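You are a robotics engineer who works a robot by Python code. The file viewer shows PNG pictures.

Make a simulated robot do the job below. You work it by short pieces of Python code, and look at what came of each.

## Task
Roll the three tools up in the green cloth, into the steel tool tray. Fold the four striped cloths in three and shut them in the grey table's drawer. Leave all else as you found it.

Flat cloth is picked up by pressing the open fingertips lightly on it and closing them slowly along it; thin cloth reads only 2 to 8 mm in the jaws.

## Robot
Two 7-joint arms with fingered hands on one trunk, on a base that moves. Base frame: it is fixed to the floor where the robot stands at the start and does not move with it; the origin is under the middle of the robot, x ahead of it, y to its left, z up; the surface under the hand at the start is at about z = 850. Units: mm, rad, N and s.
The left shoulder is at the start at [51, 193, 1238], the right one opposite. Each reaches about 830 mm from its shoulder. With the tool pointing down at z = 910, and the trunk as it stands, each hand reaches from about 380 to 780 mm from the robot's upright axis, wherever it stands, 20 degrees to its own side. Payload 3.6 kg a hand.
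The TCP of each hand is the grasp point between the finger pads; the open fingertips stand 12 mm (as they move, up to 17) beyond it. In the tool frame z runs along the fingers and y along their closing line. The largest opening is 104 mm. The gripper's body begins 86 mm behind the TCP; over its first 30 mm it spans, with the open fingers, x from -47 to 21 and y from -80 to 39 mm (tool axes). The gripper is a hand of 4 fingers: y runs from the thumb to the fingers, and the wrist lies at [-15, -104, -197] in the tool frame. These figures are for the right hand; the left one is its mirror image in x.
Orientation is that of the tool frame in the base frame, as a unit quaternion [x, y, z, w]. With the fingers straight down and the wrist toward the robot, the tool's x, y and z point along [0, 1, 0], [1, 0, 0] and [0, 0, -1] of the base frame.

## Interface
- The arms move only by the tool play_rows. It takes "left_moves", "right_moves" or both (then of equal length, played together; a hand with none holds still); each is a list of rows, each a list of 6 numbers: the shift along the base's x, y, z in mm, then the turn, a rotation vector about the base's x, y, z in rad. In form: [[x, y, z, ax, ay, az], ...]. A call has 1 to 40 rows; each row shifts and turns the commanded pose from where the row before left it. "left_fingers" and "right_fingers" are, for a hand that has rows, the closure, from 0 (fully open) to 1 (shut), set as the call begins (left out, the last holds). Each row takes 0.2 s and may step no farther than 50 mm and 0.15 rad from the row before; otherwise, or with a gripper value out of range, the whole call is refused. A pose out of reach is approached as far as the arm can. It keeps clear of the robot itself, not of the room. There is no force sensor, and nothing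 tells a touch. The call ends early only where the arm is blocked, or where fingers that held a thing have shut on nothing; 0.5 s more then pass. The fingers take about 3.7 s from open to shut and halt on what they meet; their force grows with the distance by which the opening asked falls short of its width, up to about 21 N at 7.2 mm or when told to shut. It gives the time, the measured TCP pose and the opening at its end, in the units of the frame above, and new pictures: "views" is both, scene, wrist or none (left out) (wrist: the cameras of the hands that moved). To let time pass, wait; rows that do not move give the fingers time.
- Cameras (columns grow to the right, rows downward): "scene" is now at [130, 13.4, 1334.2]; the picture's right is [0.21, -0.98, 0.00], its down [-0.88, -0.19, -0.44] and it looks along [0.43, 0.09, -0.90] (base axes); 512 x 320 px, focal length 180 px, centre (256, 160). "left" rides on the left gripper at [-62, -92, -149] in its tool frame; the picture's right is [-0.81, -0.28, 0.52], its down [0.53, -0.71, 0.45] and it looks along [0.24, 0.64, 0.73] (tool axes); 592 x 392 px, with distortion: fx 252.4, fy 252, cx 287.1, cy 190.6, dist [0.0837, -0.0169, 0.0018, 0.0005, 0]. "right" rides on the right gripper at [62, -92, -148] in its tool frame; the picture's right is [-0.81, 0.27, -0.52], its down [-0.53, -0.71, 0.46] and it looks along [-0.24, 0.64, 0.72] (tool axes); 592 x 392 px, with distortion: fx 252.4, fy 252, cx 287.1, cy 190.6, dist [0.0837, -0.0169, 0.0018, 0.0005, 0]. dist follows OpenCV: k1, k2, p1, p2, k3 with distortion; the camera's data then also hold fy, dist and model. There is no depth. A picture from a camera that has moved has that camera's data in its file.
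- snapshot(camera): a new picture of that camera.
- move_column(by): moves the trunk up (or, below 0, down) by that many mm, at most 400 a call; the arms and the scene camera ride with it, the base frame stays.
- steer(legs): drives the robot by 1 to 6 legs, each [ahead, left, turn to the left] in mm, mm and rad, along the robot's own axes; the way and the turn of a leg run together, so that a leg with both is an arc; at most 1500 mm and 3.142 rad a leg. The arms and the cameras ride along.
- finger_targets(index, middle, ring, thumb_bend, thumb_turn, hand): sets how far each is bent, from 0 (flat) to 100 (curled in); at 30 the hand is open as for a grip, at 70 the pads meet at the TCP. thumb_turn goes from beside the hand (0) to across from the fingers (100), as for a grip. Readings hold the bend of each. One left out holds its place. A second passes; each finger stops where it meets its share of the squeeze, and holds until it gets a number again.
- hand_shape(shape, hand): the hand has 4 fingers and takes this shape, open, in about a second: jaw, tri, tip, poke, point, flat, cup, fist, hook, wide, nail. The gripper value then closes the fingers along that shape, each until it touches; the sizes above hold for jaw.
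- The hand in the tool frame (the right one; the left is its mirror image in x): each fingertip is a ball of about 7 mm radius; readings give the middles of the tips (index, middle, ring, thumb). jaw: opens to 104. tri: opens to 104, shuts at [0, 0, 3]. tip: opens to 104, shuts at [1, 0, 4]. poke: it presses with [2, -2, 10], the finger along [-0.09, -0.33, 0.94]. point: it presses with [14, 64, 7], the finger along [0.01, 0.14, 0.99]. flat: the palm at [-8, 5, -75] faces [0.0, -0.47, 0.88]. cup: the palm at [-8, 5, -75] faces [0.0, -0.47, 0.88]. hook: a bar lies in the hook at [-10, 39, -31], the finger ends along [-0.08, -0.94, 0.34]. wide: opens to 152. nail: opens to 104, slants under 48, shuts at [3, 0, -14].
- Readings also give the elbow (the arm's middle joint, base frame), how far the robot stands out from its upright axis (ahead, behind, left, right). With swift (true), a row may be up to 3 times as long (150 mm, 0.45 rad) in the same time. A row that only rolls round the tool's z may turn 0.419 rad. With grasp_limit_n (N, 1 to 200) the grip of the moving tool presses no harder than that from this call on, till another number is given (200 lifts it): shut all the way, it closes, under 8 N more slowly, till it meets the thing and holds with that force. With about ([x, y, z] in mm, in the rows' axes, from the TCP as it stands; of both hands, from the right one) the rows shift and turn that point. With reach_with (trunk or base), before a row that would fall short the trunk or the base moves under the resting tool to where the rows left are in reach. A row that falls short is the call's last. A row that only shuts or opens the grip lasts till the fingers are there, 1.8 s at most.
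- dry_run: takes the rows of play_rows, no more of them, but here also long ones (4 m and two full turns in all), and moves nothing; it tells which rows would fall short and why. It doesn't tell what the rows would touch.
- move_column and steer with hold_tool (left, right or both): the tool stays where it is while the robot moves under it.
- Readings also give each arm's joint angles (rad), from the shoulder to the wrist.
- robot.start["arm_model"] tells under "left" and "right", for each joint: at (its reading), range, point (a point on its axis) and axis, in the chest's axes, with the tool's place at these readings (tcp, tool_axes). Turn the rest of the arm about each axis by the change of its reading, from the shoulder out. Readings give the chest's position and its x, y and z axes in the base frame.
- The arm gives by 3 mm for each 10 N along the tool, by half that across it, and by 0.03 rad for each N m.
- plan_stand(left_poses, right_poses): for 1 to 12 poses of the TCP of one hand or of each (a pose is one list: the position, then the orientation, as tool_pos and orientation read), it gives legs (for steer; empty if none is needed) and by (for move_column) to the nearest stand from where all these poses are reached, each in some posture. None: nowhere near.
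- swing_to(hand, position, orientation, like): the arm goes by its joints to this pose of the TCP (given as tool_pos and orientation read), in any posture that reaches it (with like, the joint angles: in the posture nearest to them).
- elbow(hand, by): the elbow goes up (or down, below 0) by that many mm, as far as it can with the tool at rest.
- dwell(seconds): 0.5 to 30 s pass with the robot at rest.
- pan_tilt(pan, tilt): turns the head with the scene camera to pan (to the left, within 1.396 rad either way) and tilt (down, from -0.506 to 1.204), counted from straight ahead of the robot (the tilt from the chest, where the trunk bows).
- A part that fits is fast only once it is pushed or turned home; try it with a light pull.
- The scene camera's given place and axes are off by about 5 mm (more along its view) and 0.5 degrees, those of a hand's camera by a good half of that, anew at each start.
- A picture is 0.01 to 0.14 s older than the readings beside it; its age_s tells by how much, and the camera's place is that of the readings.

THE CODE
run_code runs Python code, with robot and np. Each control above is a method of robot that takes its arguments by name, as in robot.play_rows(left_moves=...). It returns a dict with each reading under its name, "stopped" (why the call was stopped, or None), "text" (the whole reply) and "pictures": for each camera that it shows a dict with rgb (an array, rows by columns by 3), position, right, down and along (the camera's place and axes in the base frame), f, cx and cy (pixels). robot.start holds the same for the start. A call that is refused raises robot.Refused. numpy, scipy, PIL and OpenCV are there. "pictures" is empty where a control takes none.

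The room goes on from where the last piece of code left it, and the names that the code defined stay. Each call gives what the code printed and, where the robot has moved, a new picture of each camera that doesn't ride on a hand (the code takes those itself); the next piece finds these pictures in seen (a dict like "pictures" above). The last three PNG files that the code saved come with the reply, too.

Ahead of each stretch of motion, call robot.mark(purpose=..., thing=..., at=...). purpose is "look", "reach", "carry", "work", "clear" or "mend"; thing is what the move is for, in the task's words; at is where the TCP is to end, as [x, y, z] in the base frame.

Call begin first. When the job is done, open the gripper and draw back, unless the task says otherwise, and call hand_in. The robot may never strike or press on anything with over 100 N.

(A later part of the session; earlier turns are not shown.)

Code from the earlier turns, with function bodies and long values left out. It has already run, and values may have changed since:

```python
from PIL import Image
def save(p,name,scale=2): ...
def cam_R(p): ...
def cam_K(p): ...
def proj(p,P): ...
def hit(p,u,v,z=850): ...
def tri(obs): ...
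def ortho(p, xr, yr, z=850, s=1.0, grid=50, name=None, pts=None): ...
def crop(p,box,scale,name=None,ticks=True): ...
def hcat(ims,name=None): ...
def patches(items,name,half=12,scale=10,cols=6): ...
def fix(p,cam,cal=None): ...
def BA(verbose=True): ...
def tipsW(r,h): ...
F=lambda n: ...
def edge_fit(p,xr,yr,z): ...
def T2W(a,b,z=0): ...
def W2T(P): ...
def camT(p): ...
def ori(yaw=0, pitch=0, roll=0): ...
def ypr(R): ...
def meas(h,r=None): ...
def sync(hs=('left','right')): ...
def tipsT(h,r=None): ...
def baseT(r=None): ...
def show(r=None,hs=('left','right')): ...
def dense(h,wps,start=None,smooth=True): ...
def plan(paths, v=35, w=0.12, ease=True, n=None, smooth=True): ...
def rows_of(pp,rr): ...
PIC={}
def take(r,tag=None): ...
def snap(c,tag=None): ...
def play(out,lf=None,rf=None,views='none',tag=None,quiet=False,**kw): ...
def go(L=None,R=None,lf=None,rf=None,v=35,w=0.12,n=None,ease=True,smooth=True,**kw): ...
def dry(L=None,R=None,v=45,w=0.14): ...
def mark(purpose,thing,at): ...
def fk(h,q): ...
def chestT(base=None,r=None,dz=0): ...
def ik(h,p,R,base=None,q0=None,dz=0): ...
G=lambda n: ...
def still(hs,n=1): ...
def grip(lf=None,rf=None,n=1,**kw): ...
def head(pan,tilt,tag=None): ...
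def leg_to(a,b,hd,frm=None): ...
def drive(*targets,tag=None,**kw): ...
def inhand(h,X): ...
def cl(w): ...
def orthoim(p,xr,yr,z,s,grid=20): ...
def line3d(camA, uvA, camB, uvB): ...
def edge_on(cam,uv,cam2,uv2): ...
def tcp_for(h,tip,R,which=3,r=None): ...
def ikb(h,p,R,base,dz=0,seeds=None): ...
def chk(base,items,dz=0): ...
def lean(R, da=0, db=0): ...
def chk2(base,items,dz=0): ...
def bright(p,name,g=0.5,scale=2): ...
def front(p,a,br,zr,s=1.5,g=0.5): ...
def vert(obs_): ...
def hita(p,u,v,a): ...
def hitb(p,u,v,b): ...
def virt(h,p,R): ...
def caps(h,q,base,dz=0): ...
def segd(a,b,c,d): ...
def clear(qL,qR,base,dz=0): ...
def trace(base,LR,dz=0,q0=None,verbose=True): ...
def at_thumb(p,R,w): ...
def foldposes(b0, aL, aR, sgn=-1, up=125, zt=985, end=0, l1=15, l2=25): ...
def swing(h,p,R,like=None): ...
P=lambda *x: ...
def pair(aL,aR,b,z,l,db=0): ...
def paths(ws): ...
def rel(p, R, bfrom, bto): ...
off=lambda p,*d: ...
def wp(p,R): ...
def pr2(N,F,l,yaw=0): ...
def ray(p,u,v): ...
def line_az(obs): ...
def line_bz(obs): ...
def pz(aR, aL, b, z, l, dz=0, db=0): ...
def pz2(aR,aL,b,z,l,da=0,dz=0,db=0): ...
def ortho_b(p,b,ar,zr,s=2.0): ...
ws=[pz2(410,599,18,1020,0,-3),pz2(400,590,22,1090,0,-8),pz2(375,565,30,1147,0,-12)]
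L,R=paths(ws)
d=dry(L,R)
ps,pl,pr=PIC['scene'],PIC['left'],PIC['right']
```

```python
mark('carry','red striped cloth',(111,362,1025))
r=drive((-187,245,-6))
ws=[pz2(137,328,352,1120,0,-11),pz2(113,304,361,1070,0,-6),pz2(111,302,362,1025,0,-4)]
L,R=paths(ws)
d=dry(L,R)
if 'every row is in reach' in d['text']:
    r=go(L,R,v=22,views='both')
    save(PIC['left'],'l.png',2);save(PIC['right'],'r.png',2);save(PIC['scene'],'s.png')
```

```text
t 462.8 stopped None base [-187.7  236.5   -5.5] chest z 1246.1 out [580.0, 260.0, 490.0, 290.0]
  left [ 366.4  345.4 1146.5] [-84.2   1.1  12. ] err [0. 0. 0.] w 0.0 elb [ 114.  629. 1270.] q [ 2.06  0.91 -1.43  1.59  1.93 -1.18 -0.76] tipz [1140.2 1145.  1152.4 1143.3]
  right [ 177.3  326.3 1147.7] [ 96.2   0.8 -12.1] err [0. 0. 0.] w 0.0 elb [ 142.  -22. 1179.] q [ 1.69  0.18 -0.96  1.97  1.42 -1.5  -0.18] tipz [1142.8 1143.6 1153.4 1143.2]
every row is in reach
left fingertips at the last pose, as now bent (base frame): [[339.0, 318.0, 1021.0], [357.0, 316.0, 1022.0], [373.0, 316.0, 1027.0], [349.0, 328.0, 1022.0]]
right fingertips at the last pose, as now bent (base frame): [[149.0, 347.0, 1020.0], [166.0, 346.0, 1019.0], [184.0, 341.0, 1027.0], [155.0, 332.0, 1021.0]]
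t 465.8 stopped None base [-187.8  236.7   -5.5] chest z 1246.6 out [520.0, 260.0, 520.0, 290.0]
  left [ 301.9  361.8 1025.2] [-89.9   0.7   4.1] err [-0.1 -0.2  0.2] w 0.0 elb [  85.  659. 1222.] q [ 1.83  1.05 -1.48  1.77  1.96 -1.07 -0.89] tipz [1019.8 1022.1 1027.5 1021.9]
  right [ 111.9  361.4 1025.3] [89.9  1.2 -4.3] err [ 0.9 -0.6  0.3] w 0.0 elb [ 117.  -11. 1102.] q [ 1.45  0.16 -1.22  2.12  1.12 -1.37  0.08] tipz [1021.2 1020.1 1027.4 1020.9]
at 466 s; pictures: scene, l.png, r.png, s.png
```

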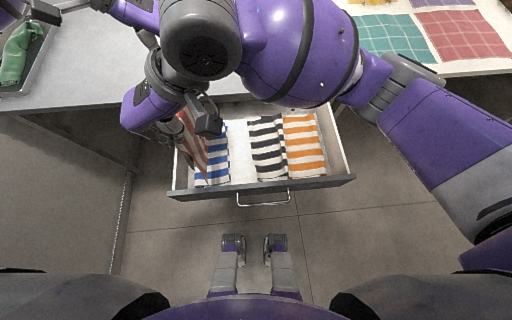

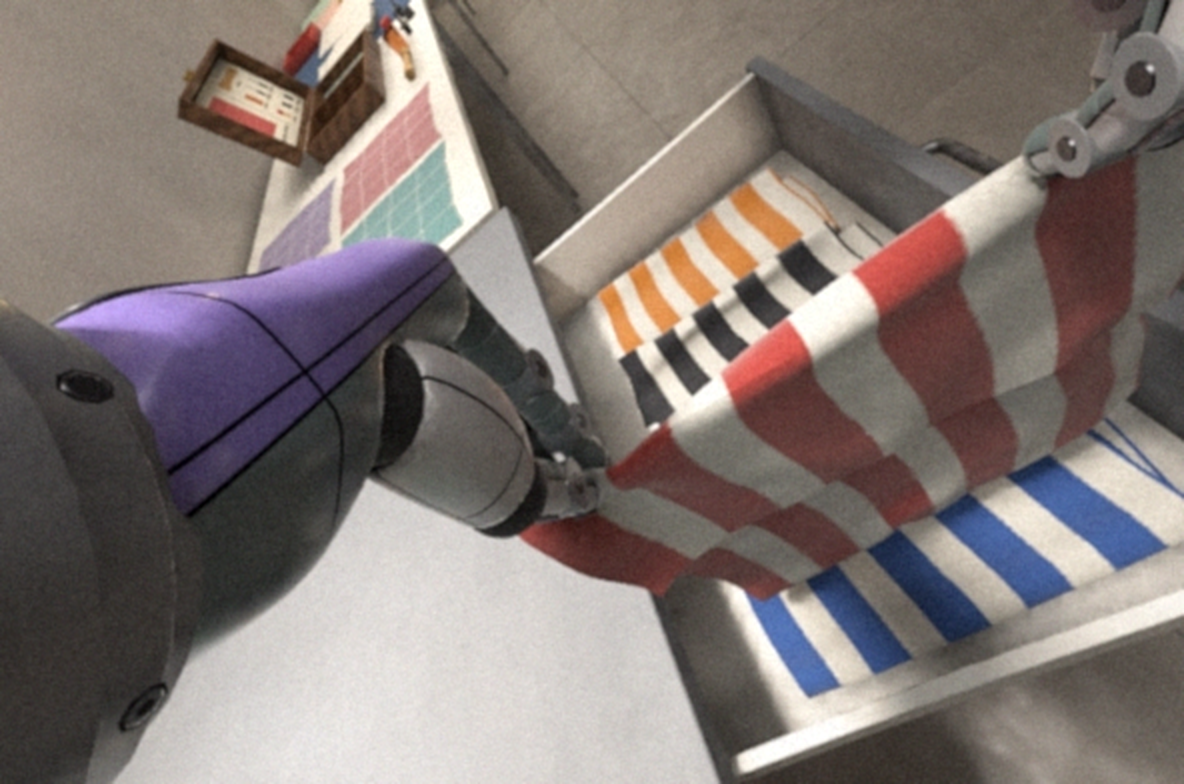

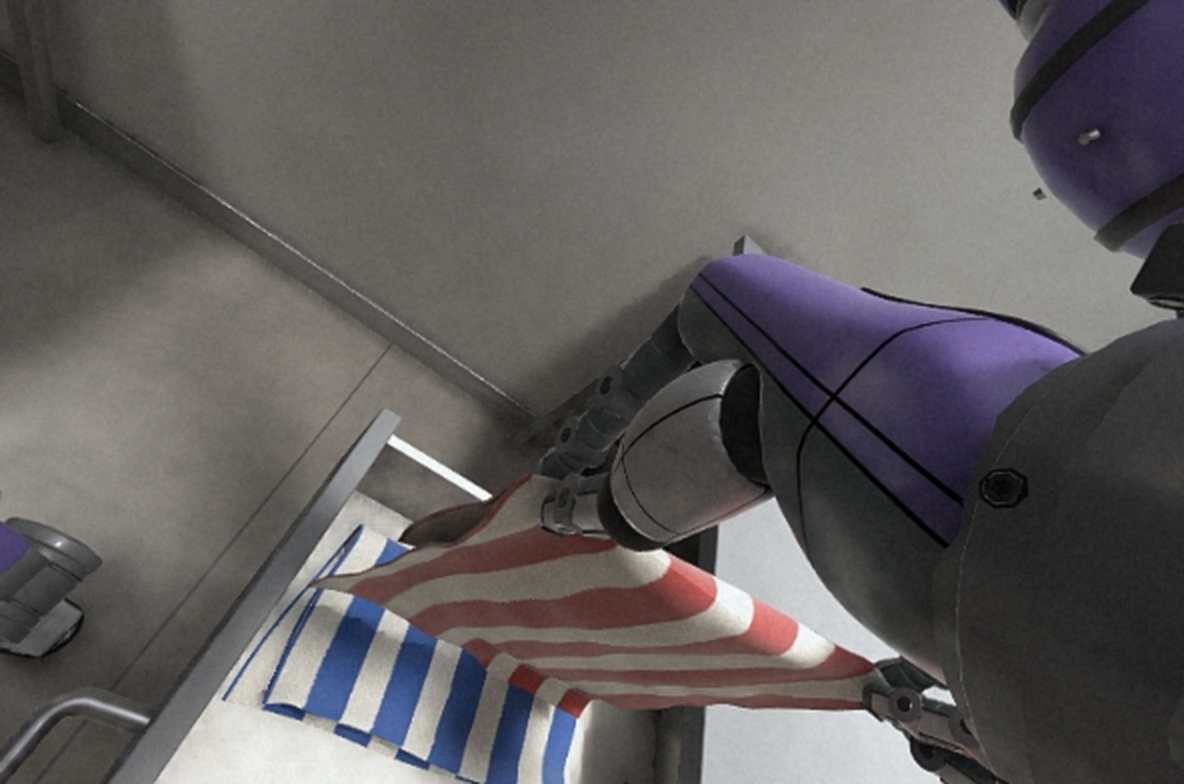

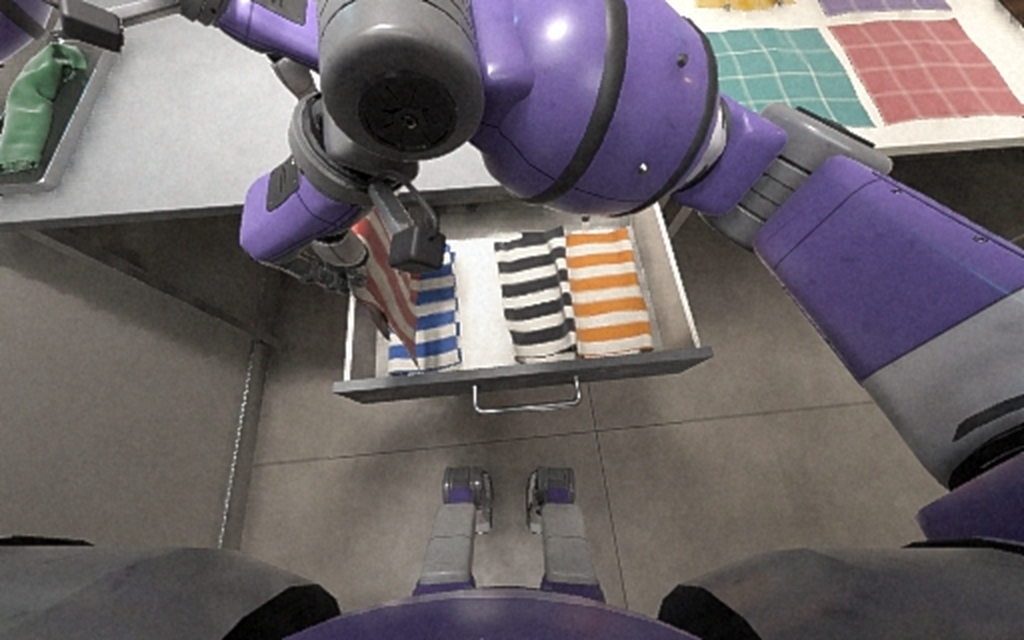

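```python
ws=[pz2(111,302,356,995,0,-3),pz2(111,302,325,978,0,-2),pz2(111,302,285,962,0,-1),pz2(111,302,250,938,0,0)]
L,R=paths(ws)
d=dry(L,R)
if 'every row is in reach' in d['text']:
    mark('work','red striped cloth',(111,250,938))
    r=go(L,R,v=16,views='both')
    save(PIC['left'],'l.png',2);save(PIC['right'],'r.png',2);save(PIC['scene'],'s.png')
```

```text
every row is in reach
left fingertips at the last pose, as now bent (base frame): [[325.0, 207.0, 935.0], [343.0, 205.0, 935.0], [359.0, 205.0, 939.0], [334.0, 216.0, 935.0]]
right fingertips at the last pose, as now bent (base frame): [[135.0, 236.0, 934.0], [151.0, 235.0, 932.0], [169.0, 229.0, 938.0], [140.0, 221.0, 934.0]]
t 469.3 stopped None base [-187.8  236.7   -5.5] chest z 1245.3 out [550.0, 260.0, 440.0, 410.0]
  left [302.1 249.  937.7] [-90.    0.9  -0.3] err [ 0.1 -1.  -0.3] w 0.0 elb [ 144.  582. 1184.] q [ 1.73  0.72 -1.6   1.62  1.84 -0.88 -0.74] tipz [932.9 933.8 938.  934.3]
  right [111.7 249.7 938.1] [89.8  1.2 -0. ] err [ 0.7 -0.3  0.1] w 0.0 elb [  45. -128. 1069.] q [ 1.25  0.58 -1.23  2.22  1.2  -1.19 -0.21] tipz [934.5 932.4 938.1 933.8]
at 470 s; pictures: scene, l.png, r.png, s.png
```

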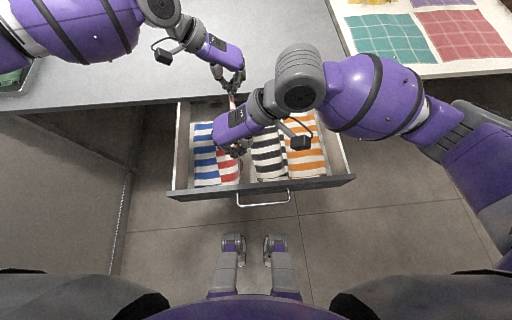

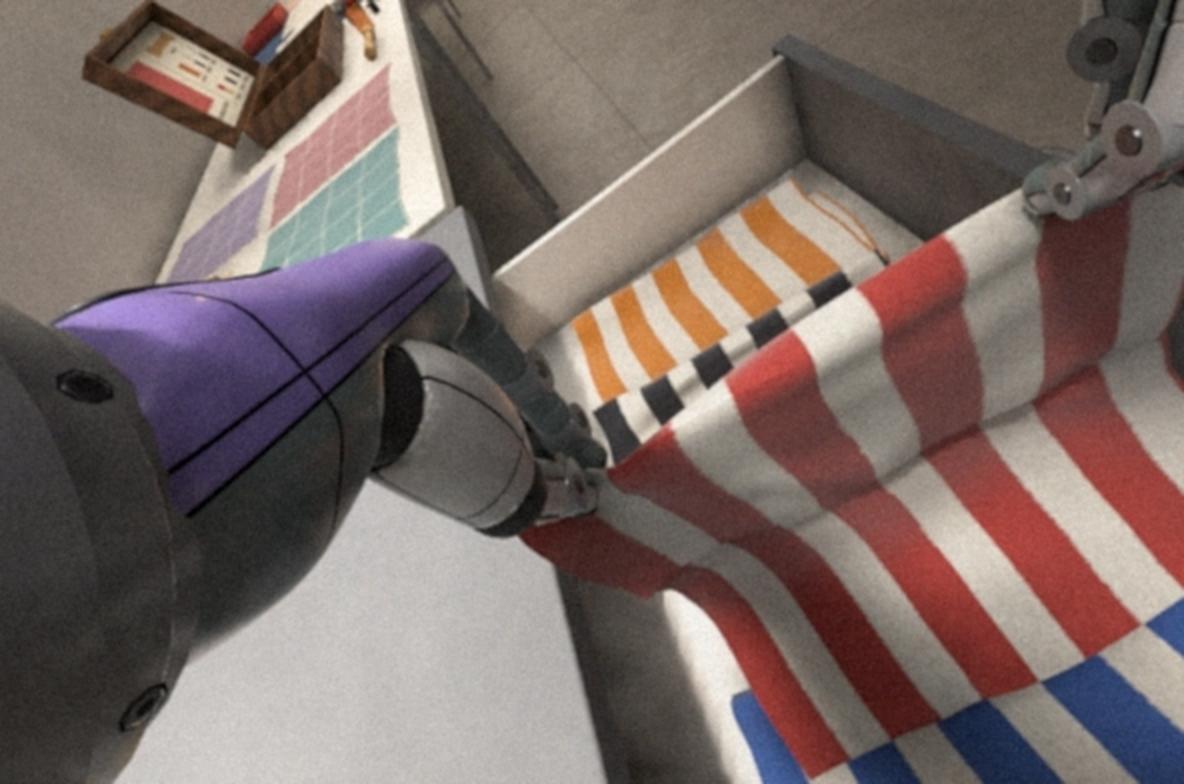

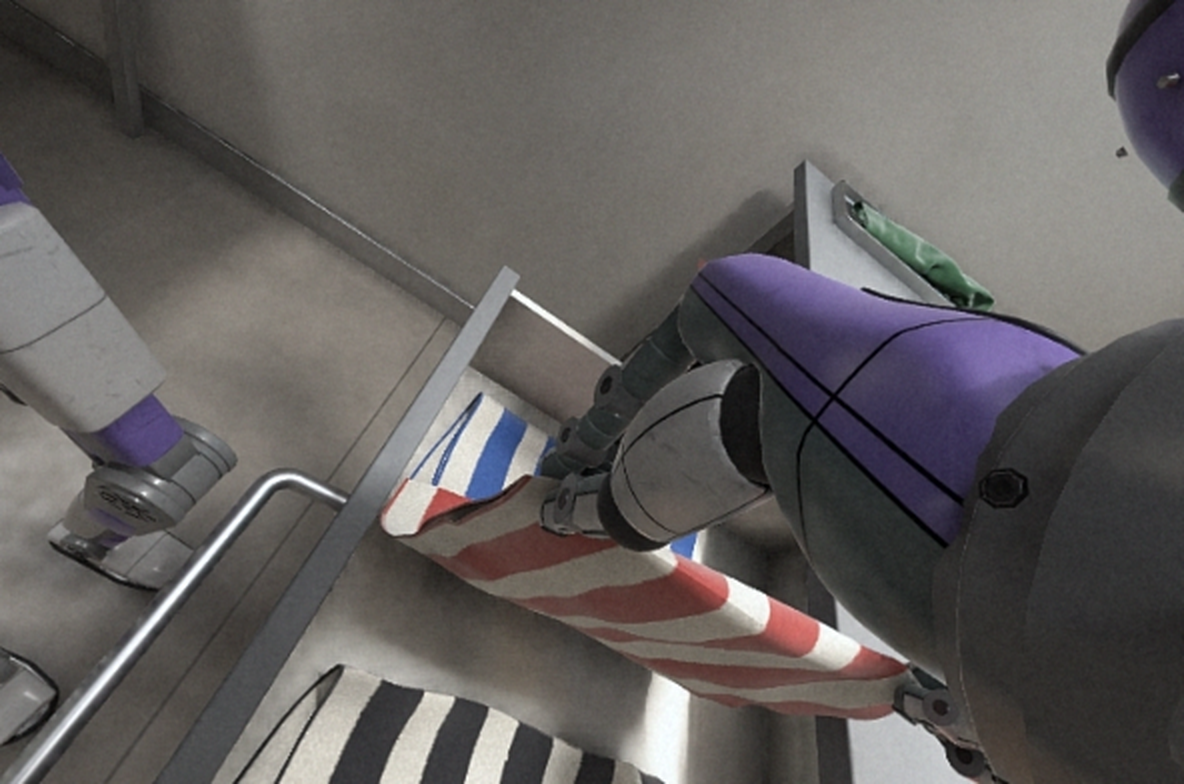

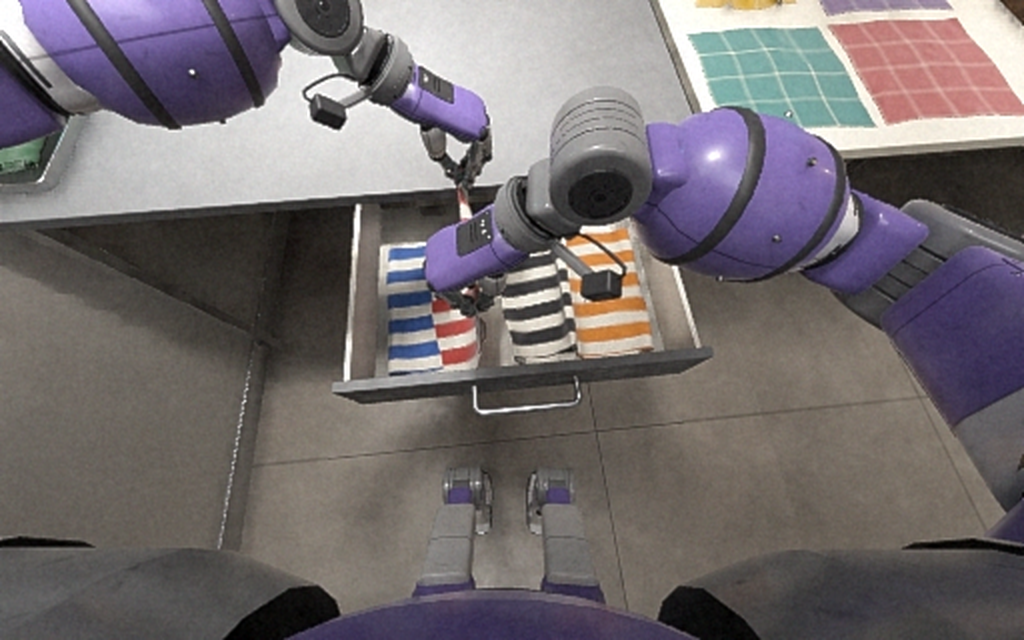

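```python
ps,pl,pr=PIC['scene'],PIC['left'],PIC['right']
for uv in [(812,776),(893,738),(985,700),(1090,657),(1184,598)]: print('free',hit(pl,uv[0]/2-.25,uv[1]/2-.25,736).round(0))
print(hit(pr,409/2,479/2,736).round(0))
crop(pl,(330,250,592,392),5,'c.png')
ortho(pl,(60,380),(200,420),z=736,s=3,name='o.png');
```

```text
free [311. 343. 736.]
free [267. 340. 736.]
free [222. 338. 736.]
free [176. 336. 736.]
free [132. 327. 736.]
[ 75. 311. 736.]
at 470 s; pictures: c.png, o.png
```

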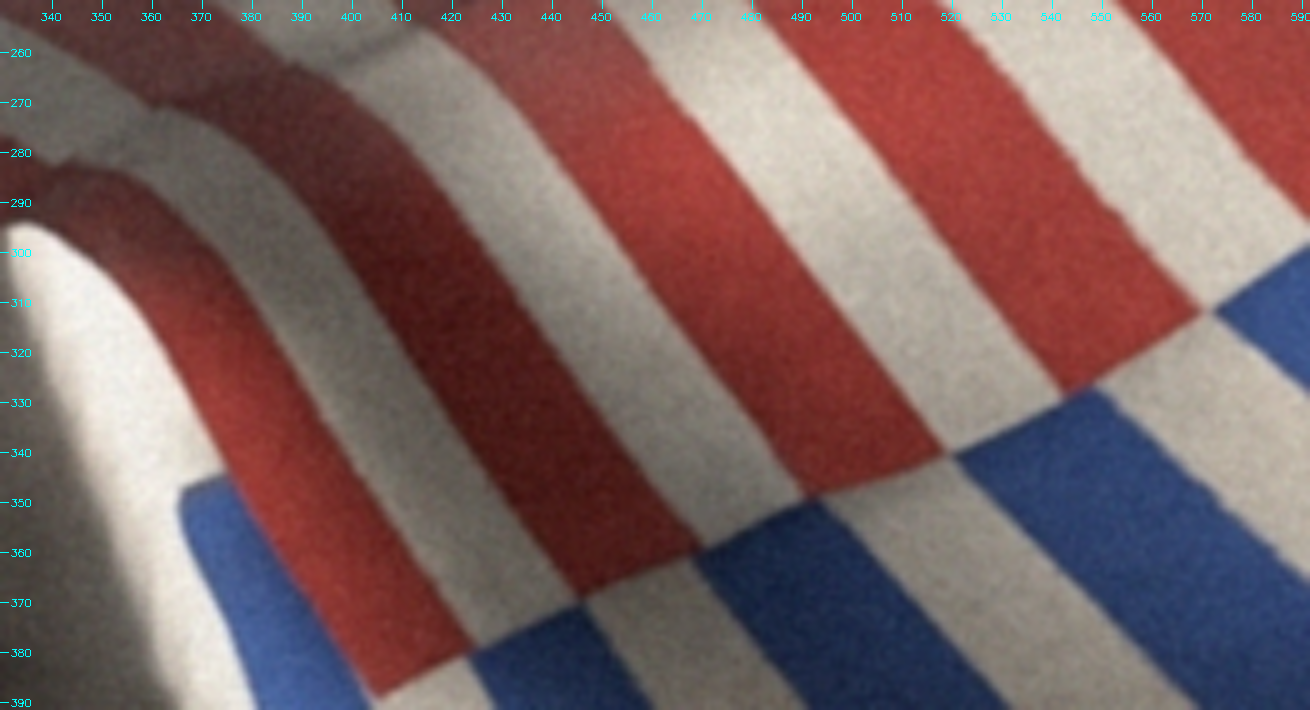

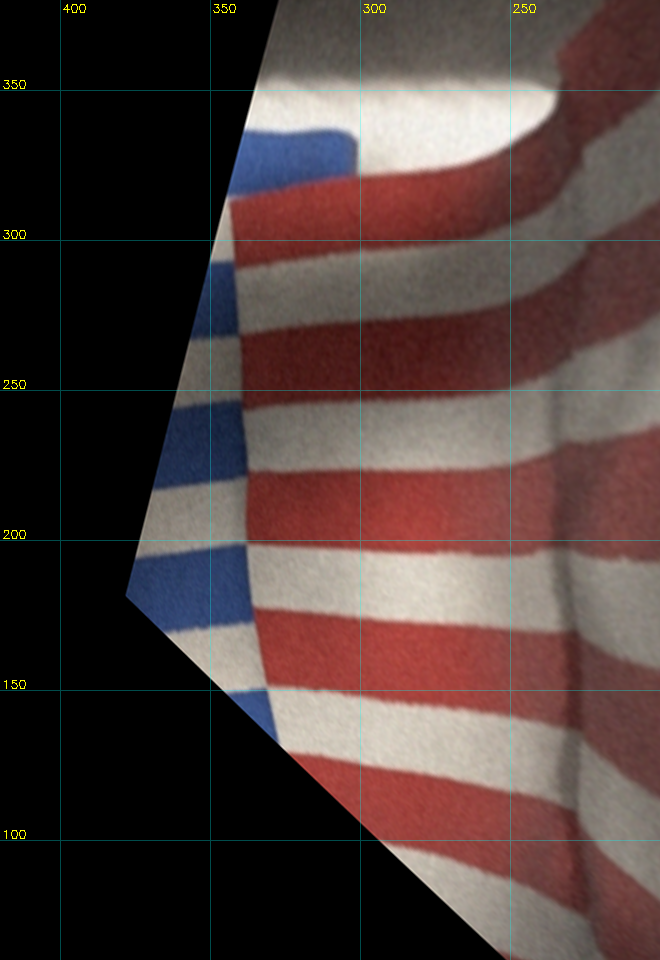

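```python
for uv in [(655,598),(720,545),(790,525),(880,485),(980,430),(1100,365),(1160,340)]: print('short',hitb(pl,uv[0]/2-.25,uv[1]/2-.25,255).round(0),hitb(pl,uv[0]/2-.25,uv[1]/2-.25,262).round(0))
crop(pr,(170,210,330,320),7,'c.png')
crop(ps,(185,110,275,200),10,'c2.png');
```

```text
short [336. 255. 795.] [329. 262. 817.]
short [285. 255. 822.] [282. 262. 841.]
short [252. 255. 803.] [251. 262. 824.]
short [205. 255. 799.] [208. 262. 821.]
short [159. 255. 809.] [165. 262. 830.]
short [114. 255. 819.] [123. 262. 839.]
short [ 92. 255. 816.] [104. 262. 836.]
at 470 s; pictures: c.png, c2.png
```

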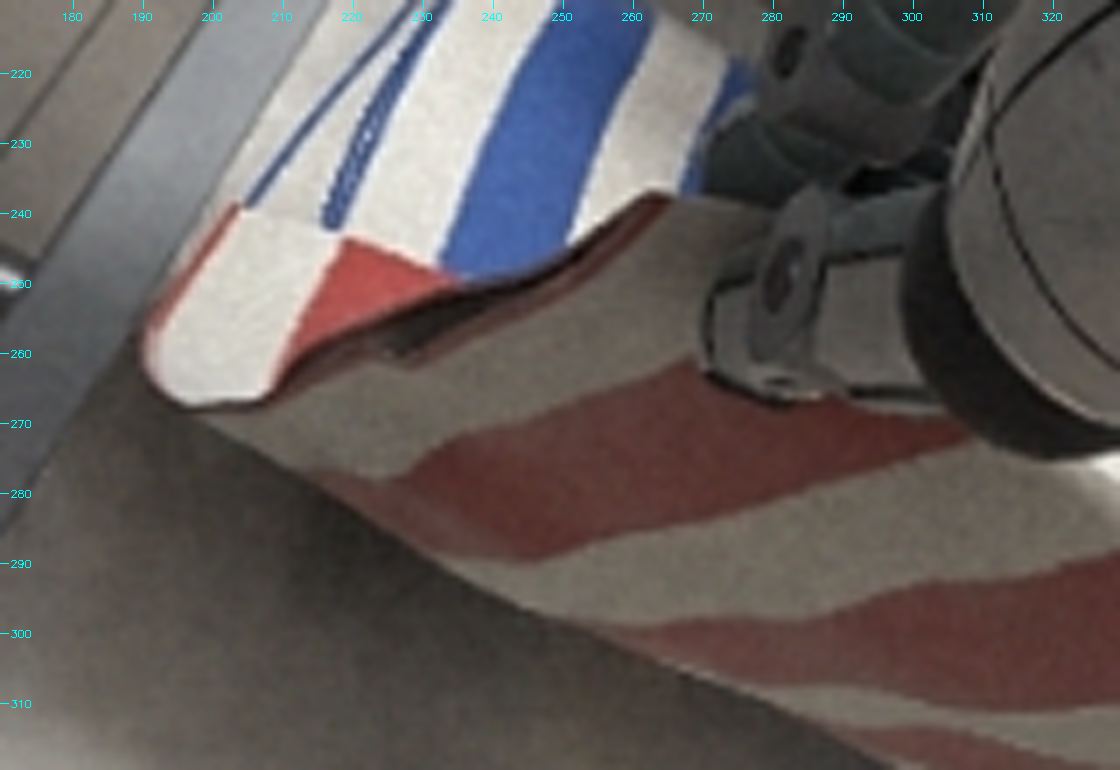

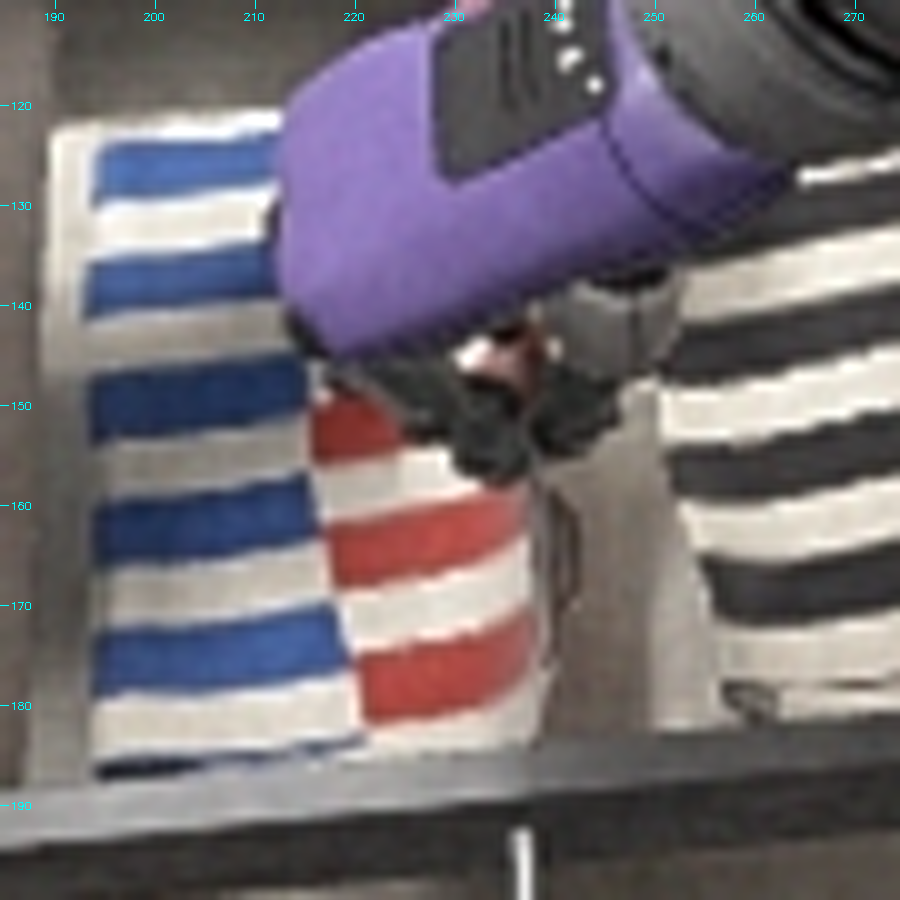

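```python
ws=[pz2(111,302,210,900,0,0,dz=3),pz2(111,302,172,860,1,0,dz=6)]
L,R=paths(ws)
d=dry(L,R)
if 'every row is in reach' in d['text']:
    mark('work','red striped cloth',(111,172,860))
    r=go(L,R,v=16,views='both')
    save(PIC['left'],'l.png',2);save(PIC['right'],'r.png',2);save(PIC['scene'],'s.png')
```

```text
every row is in reach
left fingertips at the last pose, as now bent (base frame): [[315.0, 129.0, 862.0], [333.0, 128.0, 862.0], [349.0, 128.0, 866.0], [324.0, 139.0, 863.0]]
right fingertips at the last pose, as now bent (base frame): [[125.0, 159.0, 856.0], [141.0, 157.0, 854.0], [159.0, 152.0, 860.0], [130.0, 144.0, 856.0]]
t 471.8 stopped None base [-187.8  236.7   -5.5] chest z 1246.5 out [550.0, 260.0, 380.0, 470.0]
  left [302.1 171.7 865.5] [-90.    2.1  -0.1] err [ 0.1 -0.3 -0.5] w 0.0 elb [ 163.  514. 1142.] q [ 1.6   0.48 -1.64  1.42  1.76 -0.74 -0.74] tipz [860.7 861.7 865.8 861.9]
  right [111.4 171.4 859.9] [89.8  0.1  0. ] err [ 0.4 -0.6 -0.1] w 0.0 elb [ -20. -183. 1070.] q [ 1.09  0.82 -1.25  2.14  1.24 -1.01 -0.53] tipz [856.3 854.1 859.9 855.8]
at 472 s; pictures: scene, l.png, r.png, s.png
```

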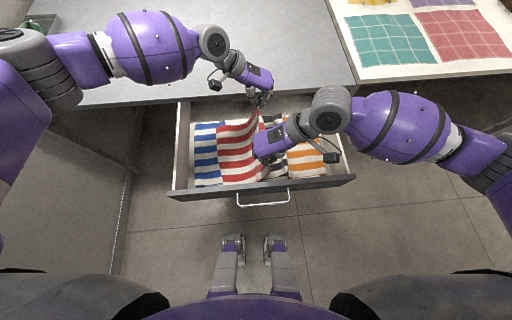

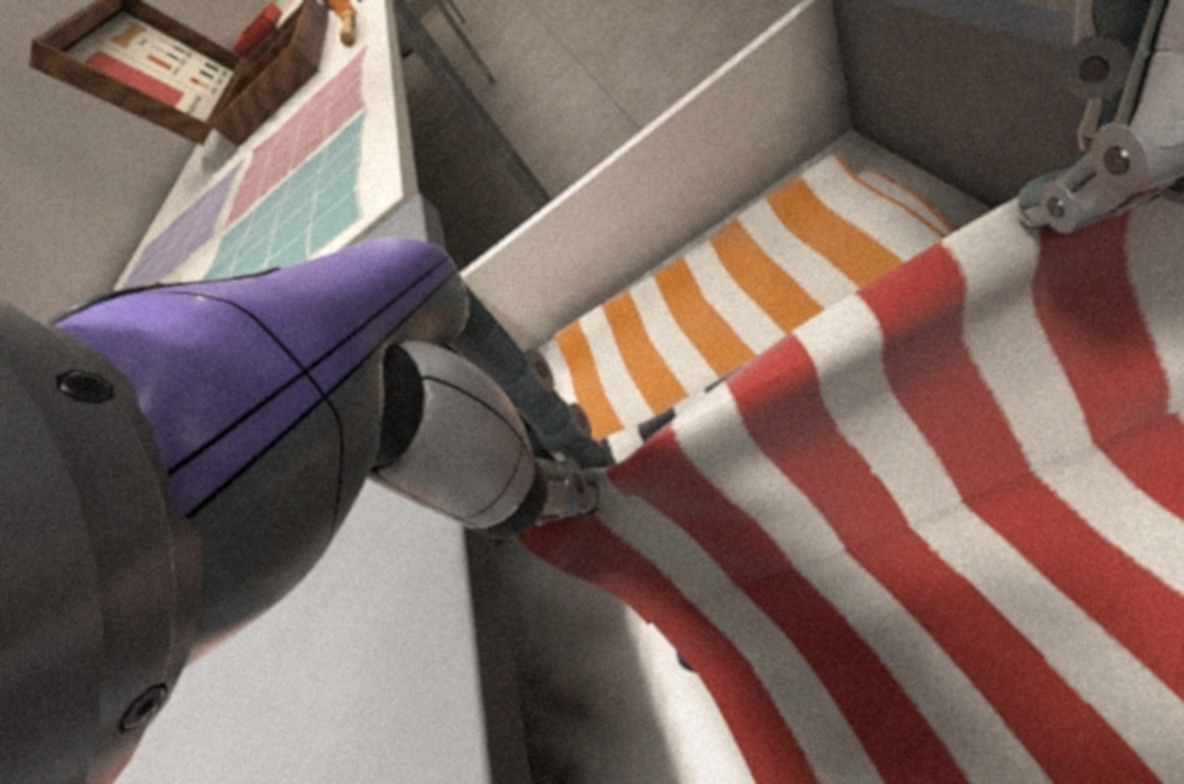

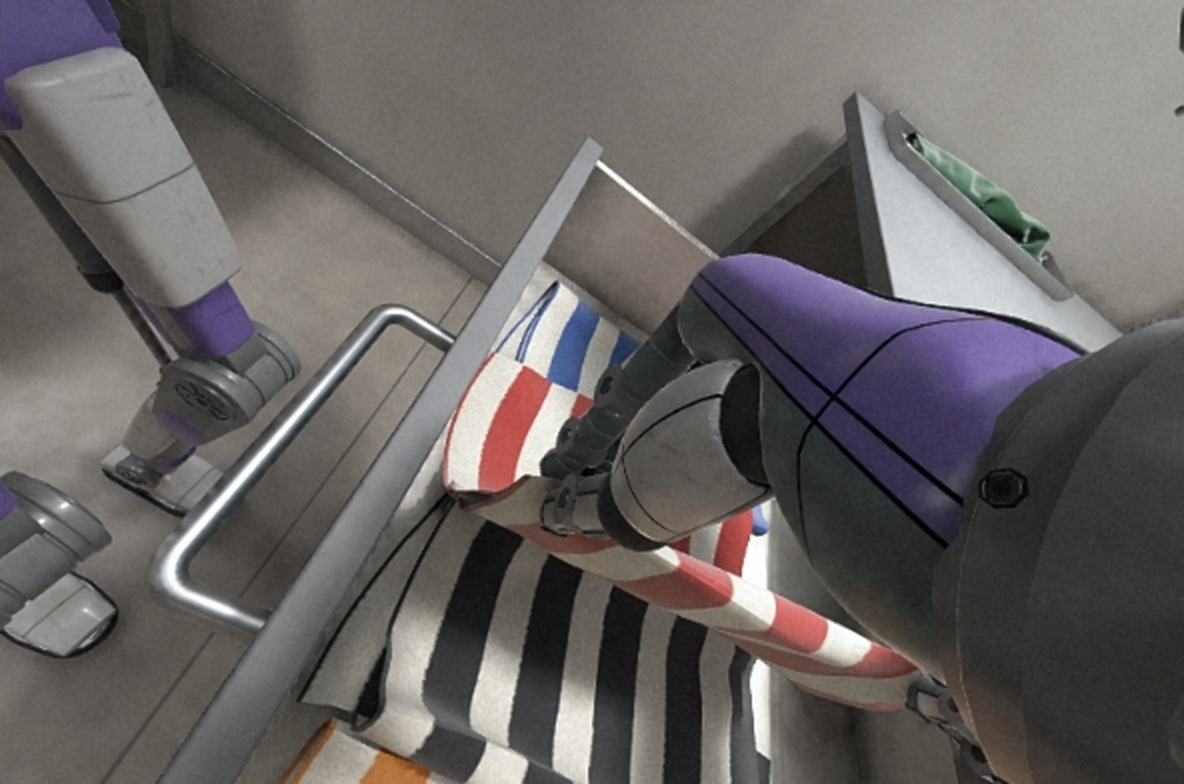

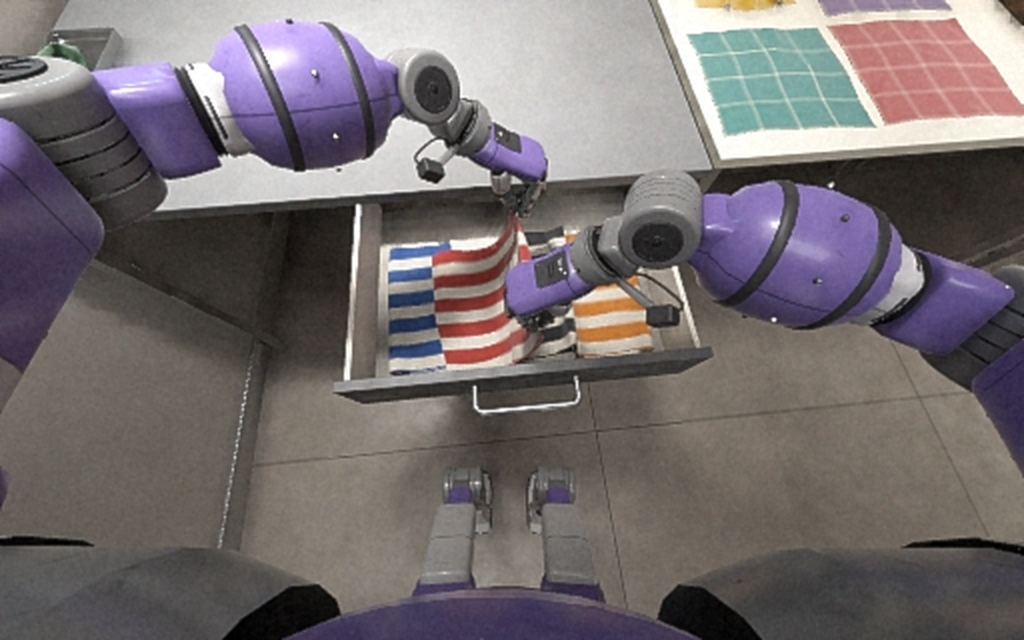

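```python
ps,pl,pr=PIC['scene'],PIC['left'],PIC['right']
for uv in [(433,253),(436,310),(444,364)]: print('free',hit(ps,uv[0]/2-.25,uv[1]/2-.25,738).round(0))
for uv in [(495,352),(550,380),(590,400)]: print('free r',hit(pr,uv[0]/2-.25,uv[1]/2-.25,736).round(0))
for uv in [(648,622),(740,585),(850,550),(965,500),(1035,472),(1170,413)]: print('short',hitb(pl,uv[0]/2-.25,uv[1]/2-.25,190).round(0),hitb(pl,uv[0]/2-.25,uv[1]/2-.25,200).round(0))
crop(ps,(200,95,300,200),10,'c2.png');
crop(pr,(200,160,330,290),7,'c.png');
```

```text
free [314. 330. 738.]
free [196. 327. 738.]
free [ 96. 316. 738.]
free r [ 75. 304. 736.]
free r [120. 310. 736.]
free r [154. 315. 736.]
short [339. 190. 741.] [327. 200. 774.]
short [289. 190. 730.] [283. 200. 764.]
short [235. 190. 707.] [235. 200. 743.]
short [178. 190. 705.] [186. 200. 742.]
short [147. 190. 702.] [158. 200. 739.]
short [ 94. 190. 703.] [112. 200. 740.]
at 472 s; pictures: c2.png, c.png
```

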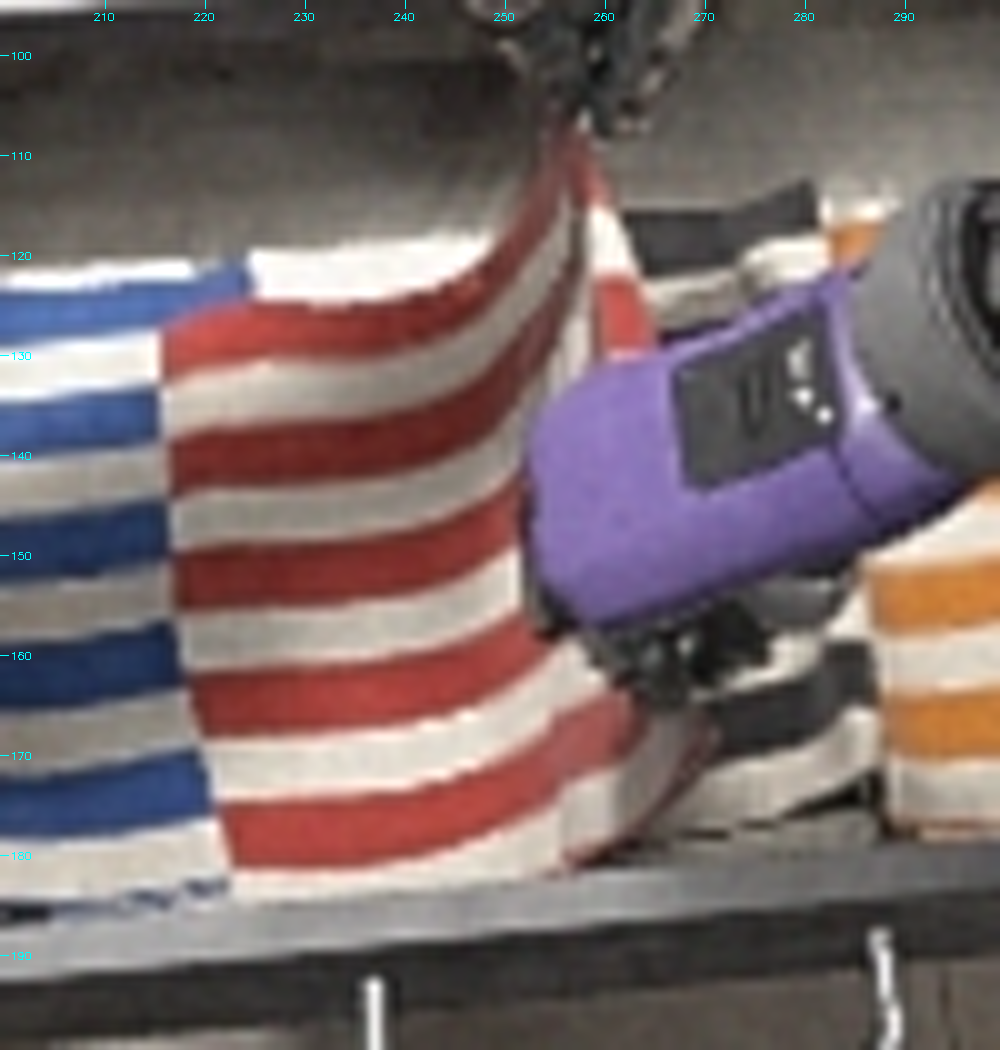

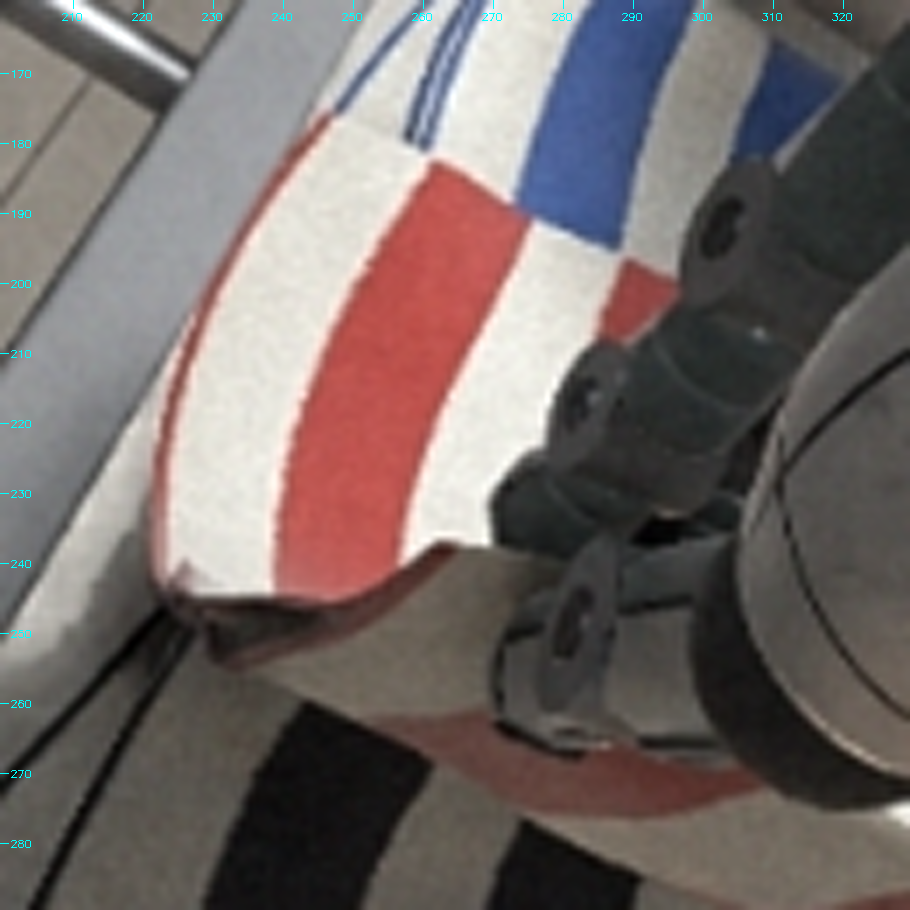

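```python
ws=[pz(111,302,184,857,1,dz=5),pz(111,302,199,850,2,dz=5),pz(111,302,217,837,4,dz=5),pz(111,302,260,797,8,dz=4,db=2),pz(111,302,296,765,12,dz=2,db=4),pz(111,302,309,755,13,dz=0,db=6)]
L,R=paths(ws)
d=dry(L,R)
if 'every row is in reach' in d['text']:
    mark('work','red striped cloth',(111,309,755))
    r=go(L,R,v=14,views='both')
    save(PIC['left'],'l.png',2);save(PIC['right'],'r.png',2);save(PIC['scene'],'s.png')
```

```text
every row is in reach
left fingertips at the last pose, as now bent (base frame): [[333.0, 270.0, 752.0], [351.0, 269.0, 752.0], [367.0, 270.0, 755.0], [342.0, 280.0, 750.0]]
right fingertips at the last pose, as now bent (base frame): [[142.0, 294.0, 750.0], [158.0, 292.0, 748.0], [177.0, 288.0, 755.0], [147.0, 279.0, 753.0]]
t 475.7 stopped None base [-187.8  236.7   -5.5] chest z 1246.5 out [530.0, 260.0, 430.0, 290.0]
  left [301.8 314.5 754.8] [-89.8  13.9  -0.1] err [-0.2 -0.5 -0.2] w 0.0 elb [  89.  574. 1062.] q [ 1.17  0.67 -1.31  1.1   2.18 -0.86 -1.64] tipz [750.7 751.5 755.1 749.8]
  right [111.7 308.9 754.9] [ 90.1 -11.8   0.1] err [ 0.7 -0.1 -0.1] w 0.0 elb [  33.  -25. 1001.] q [ 1.05  0.24 -1.47  1.68  0.83 -1.12 -0.29] tipz [751.1 748.6 754.9 753.4]
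at 476 s; pictures: scene, l.png, r.png, s.png
```

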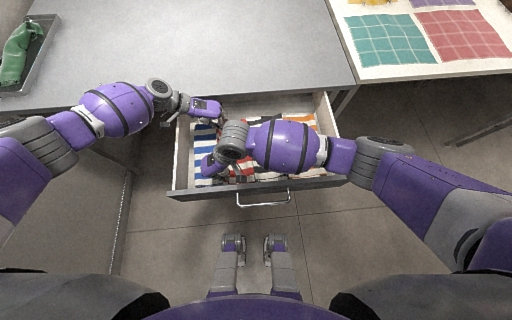

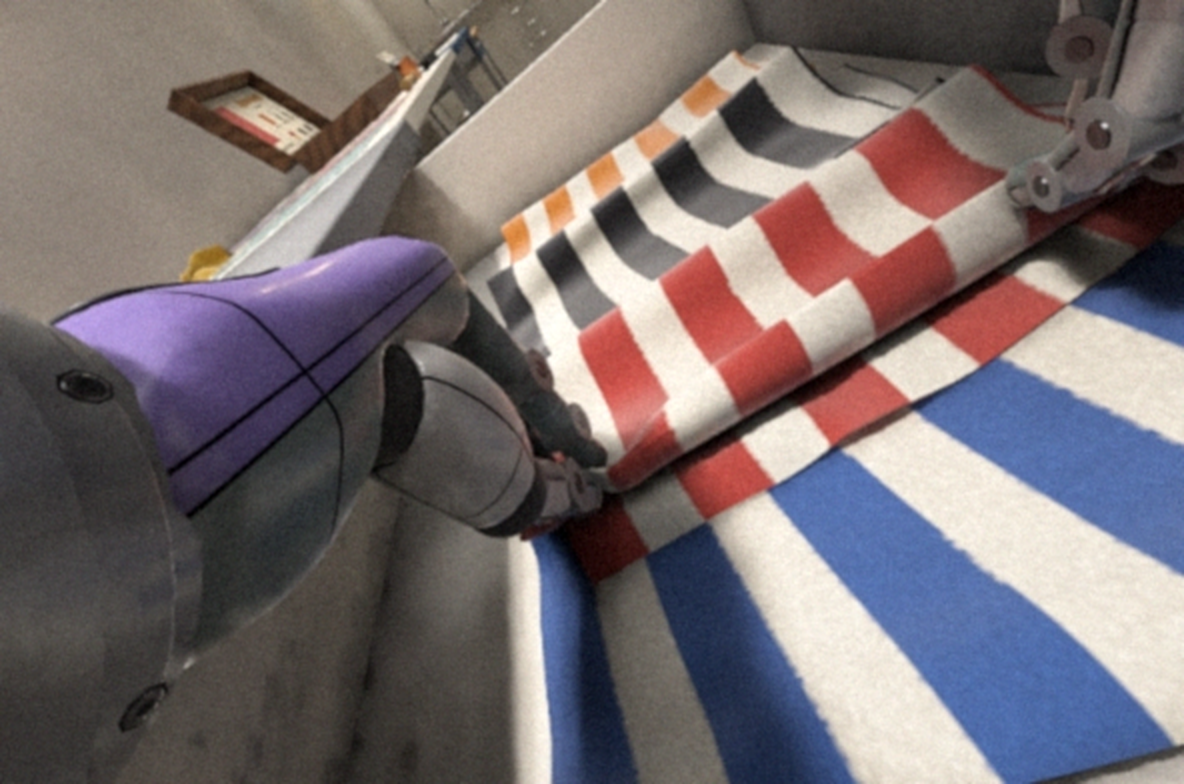

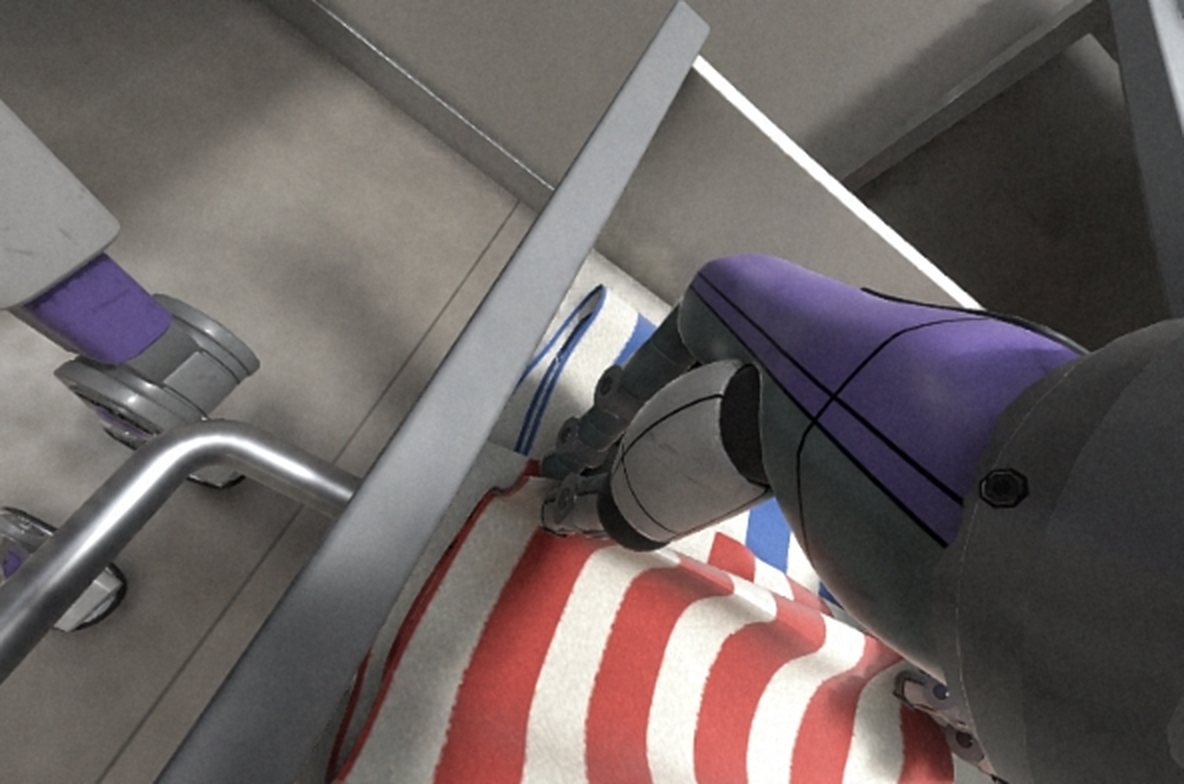

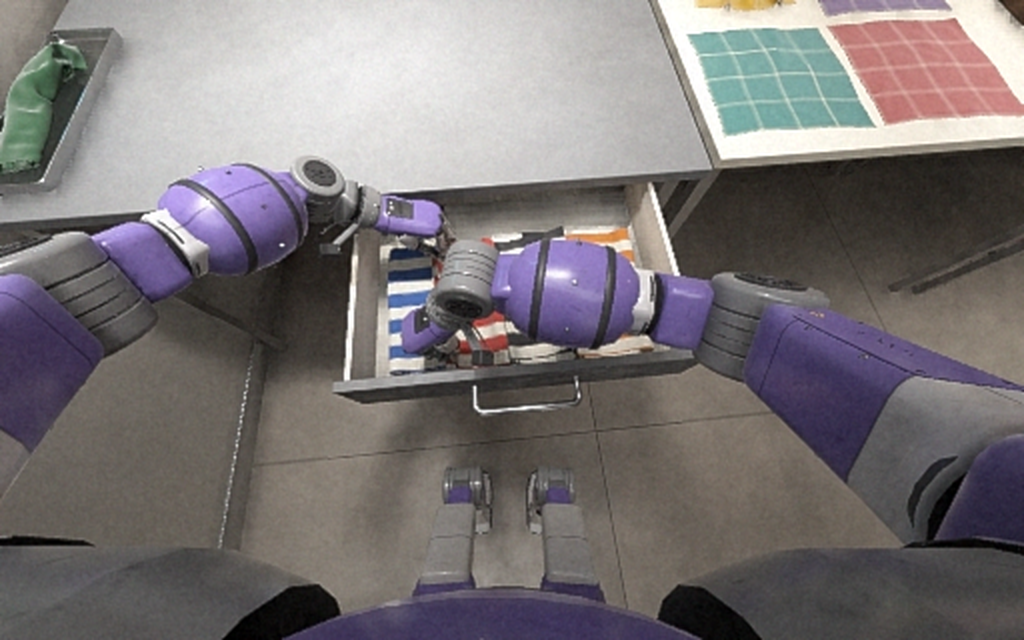

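```python
L,R=paths([pz(111,302,317,754,14,db=7)])
r=go(L,R,v=5,quiet=True)
mark('clear','red striped cloth',(125,322,900))
r=grip(cl(24),cl(24),n=1,quiet=True)
ws=[pz(112,302,321,777,12,db=7),pz(116,304,324,840,6,db=12),pz(125,312,322,900,1,db=30)]
L,R=paths(ws)
d=dry(L,R)
if 'every row is in reach' in d['text']:
    r=go(L,R,lf=cl(46),rf=cl(46),v=28,views='both')
    save(PIC['left'],'l.png',2);save(PIC['right'],'r.png',2);save(PIC['scene'],'s.png')
```

```text
every row is in reach
left fingertips at the last pose, as now bent (base frame): [[346.0, 290.0, 897.0], [363.0, 288.0, 897.0], [379.0, 285.0, 901.0], [358.0, 328.0, 897.0]]
right fingertips at the last pose, as now bent (base frame): [[163.0, 323.0, 896.0], [179.0, 321.0, 896.0], [196.0, 319.0, 900.0], [163.0, 282.0, 897.0]]
t 479.9 stopped None base [-187.8  236.7   -5.5] chest z 1245.7 out [540.0, 260.0, 490.0, 330.0]
  left [312.5 351.7 900.7] [-89.9   2.1   0.2] err [ 0.5 -0.3  0.7] w 45.2 elb [ 101.  631. 1162.] q [ 1.56  0.92 -1.48  1.54  1.95 -0.95 -1.09] tipz [897.9 897.9 902.4 896.9]
  right [125.9 321.4 900.5] [89.9  0.1 -0.1] err [ 0.9 -0.6  0.5] w 44.9 elb [  58.  -54. 1033.] q [ 1.17  0.32 -1.26  2.    1.03 -1.22 -0.22] tipz [896.9 896.5 900.9 898. ]
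at 480 s; pictures: scene, l.png, r.png, s.png
```

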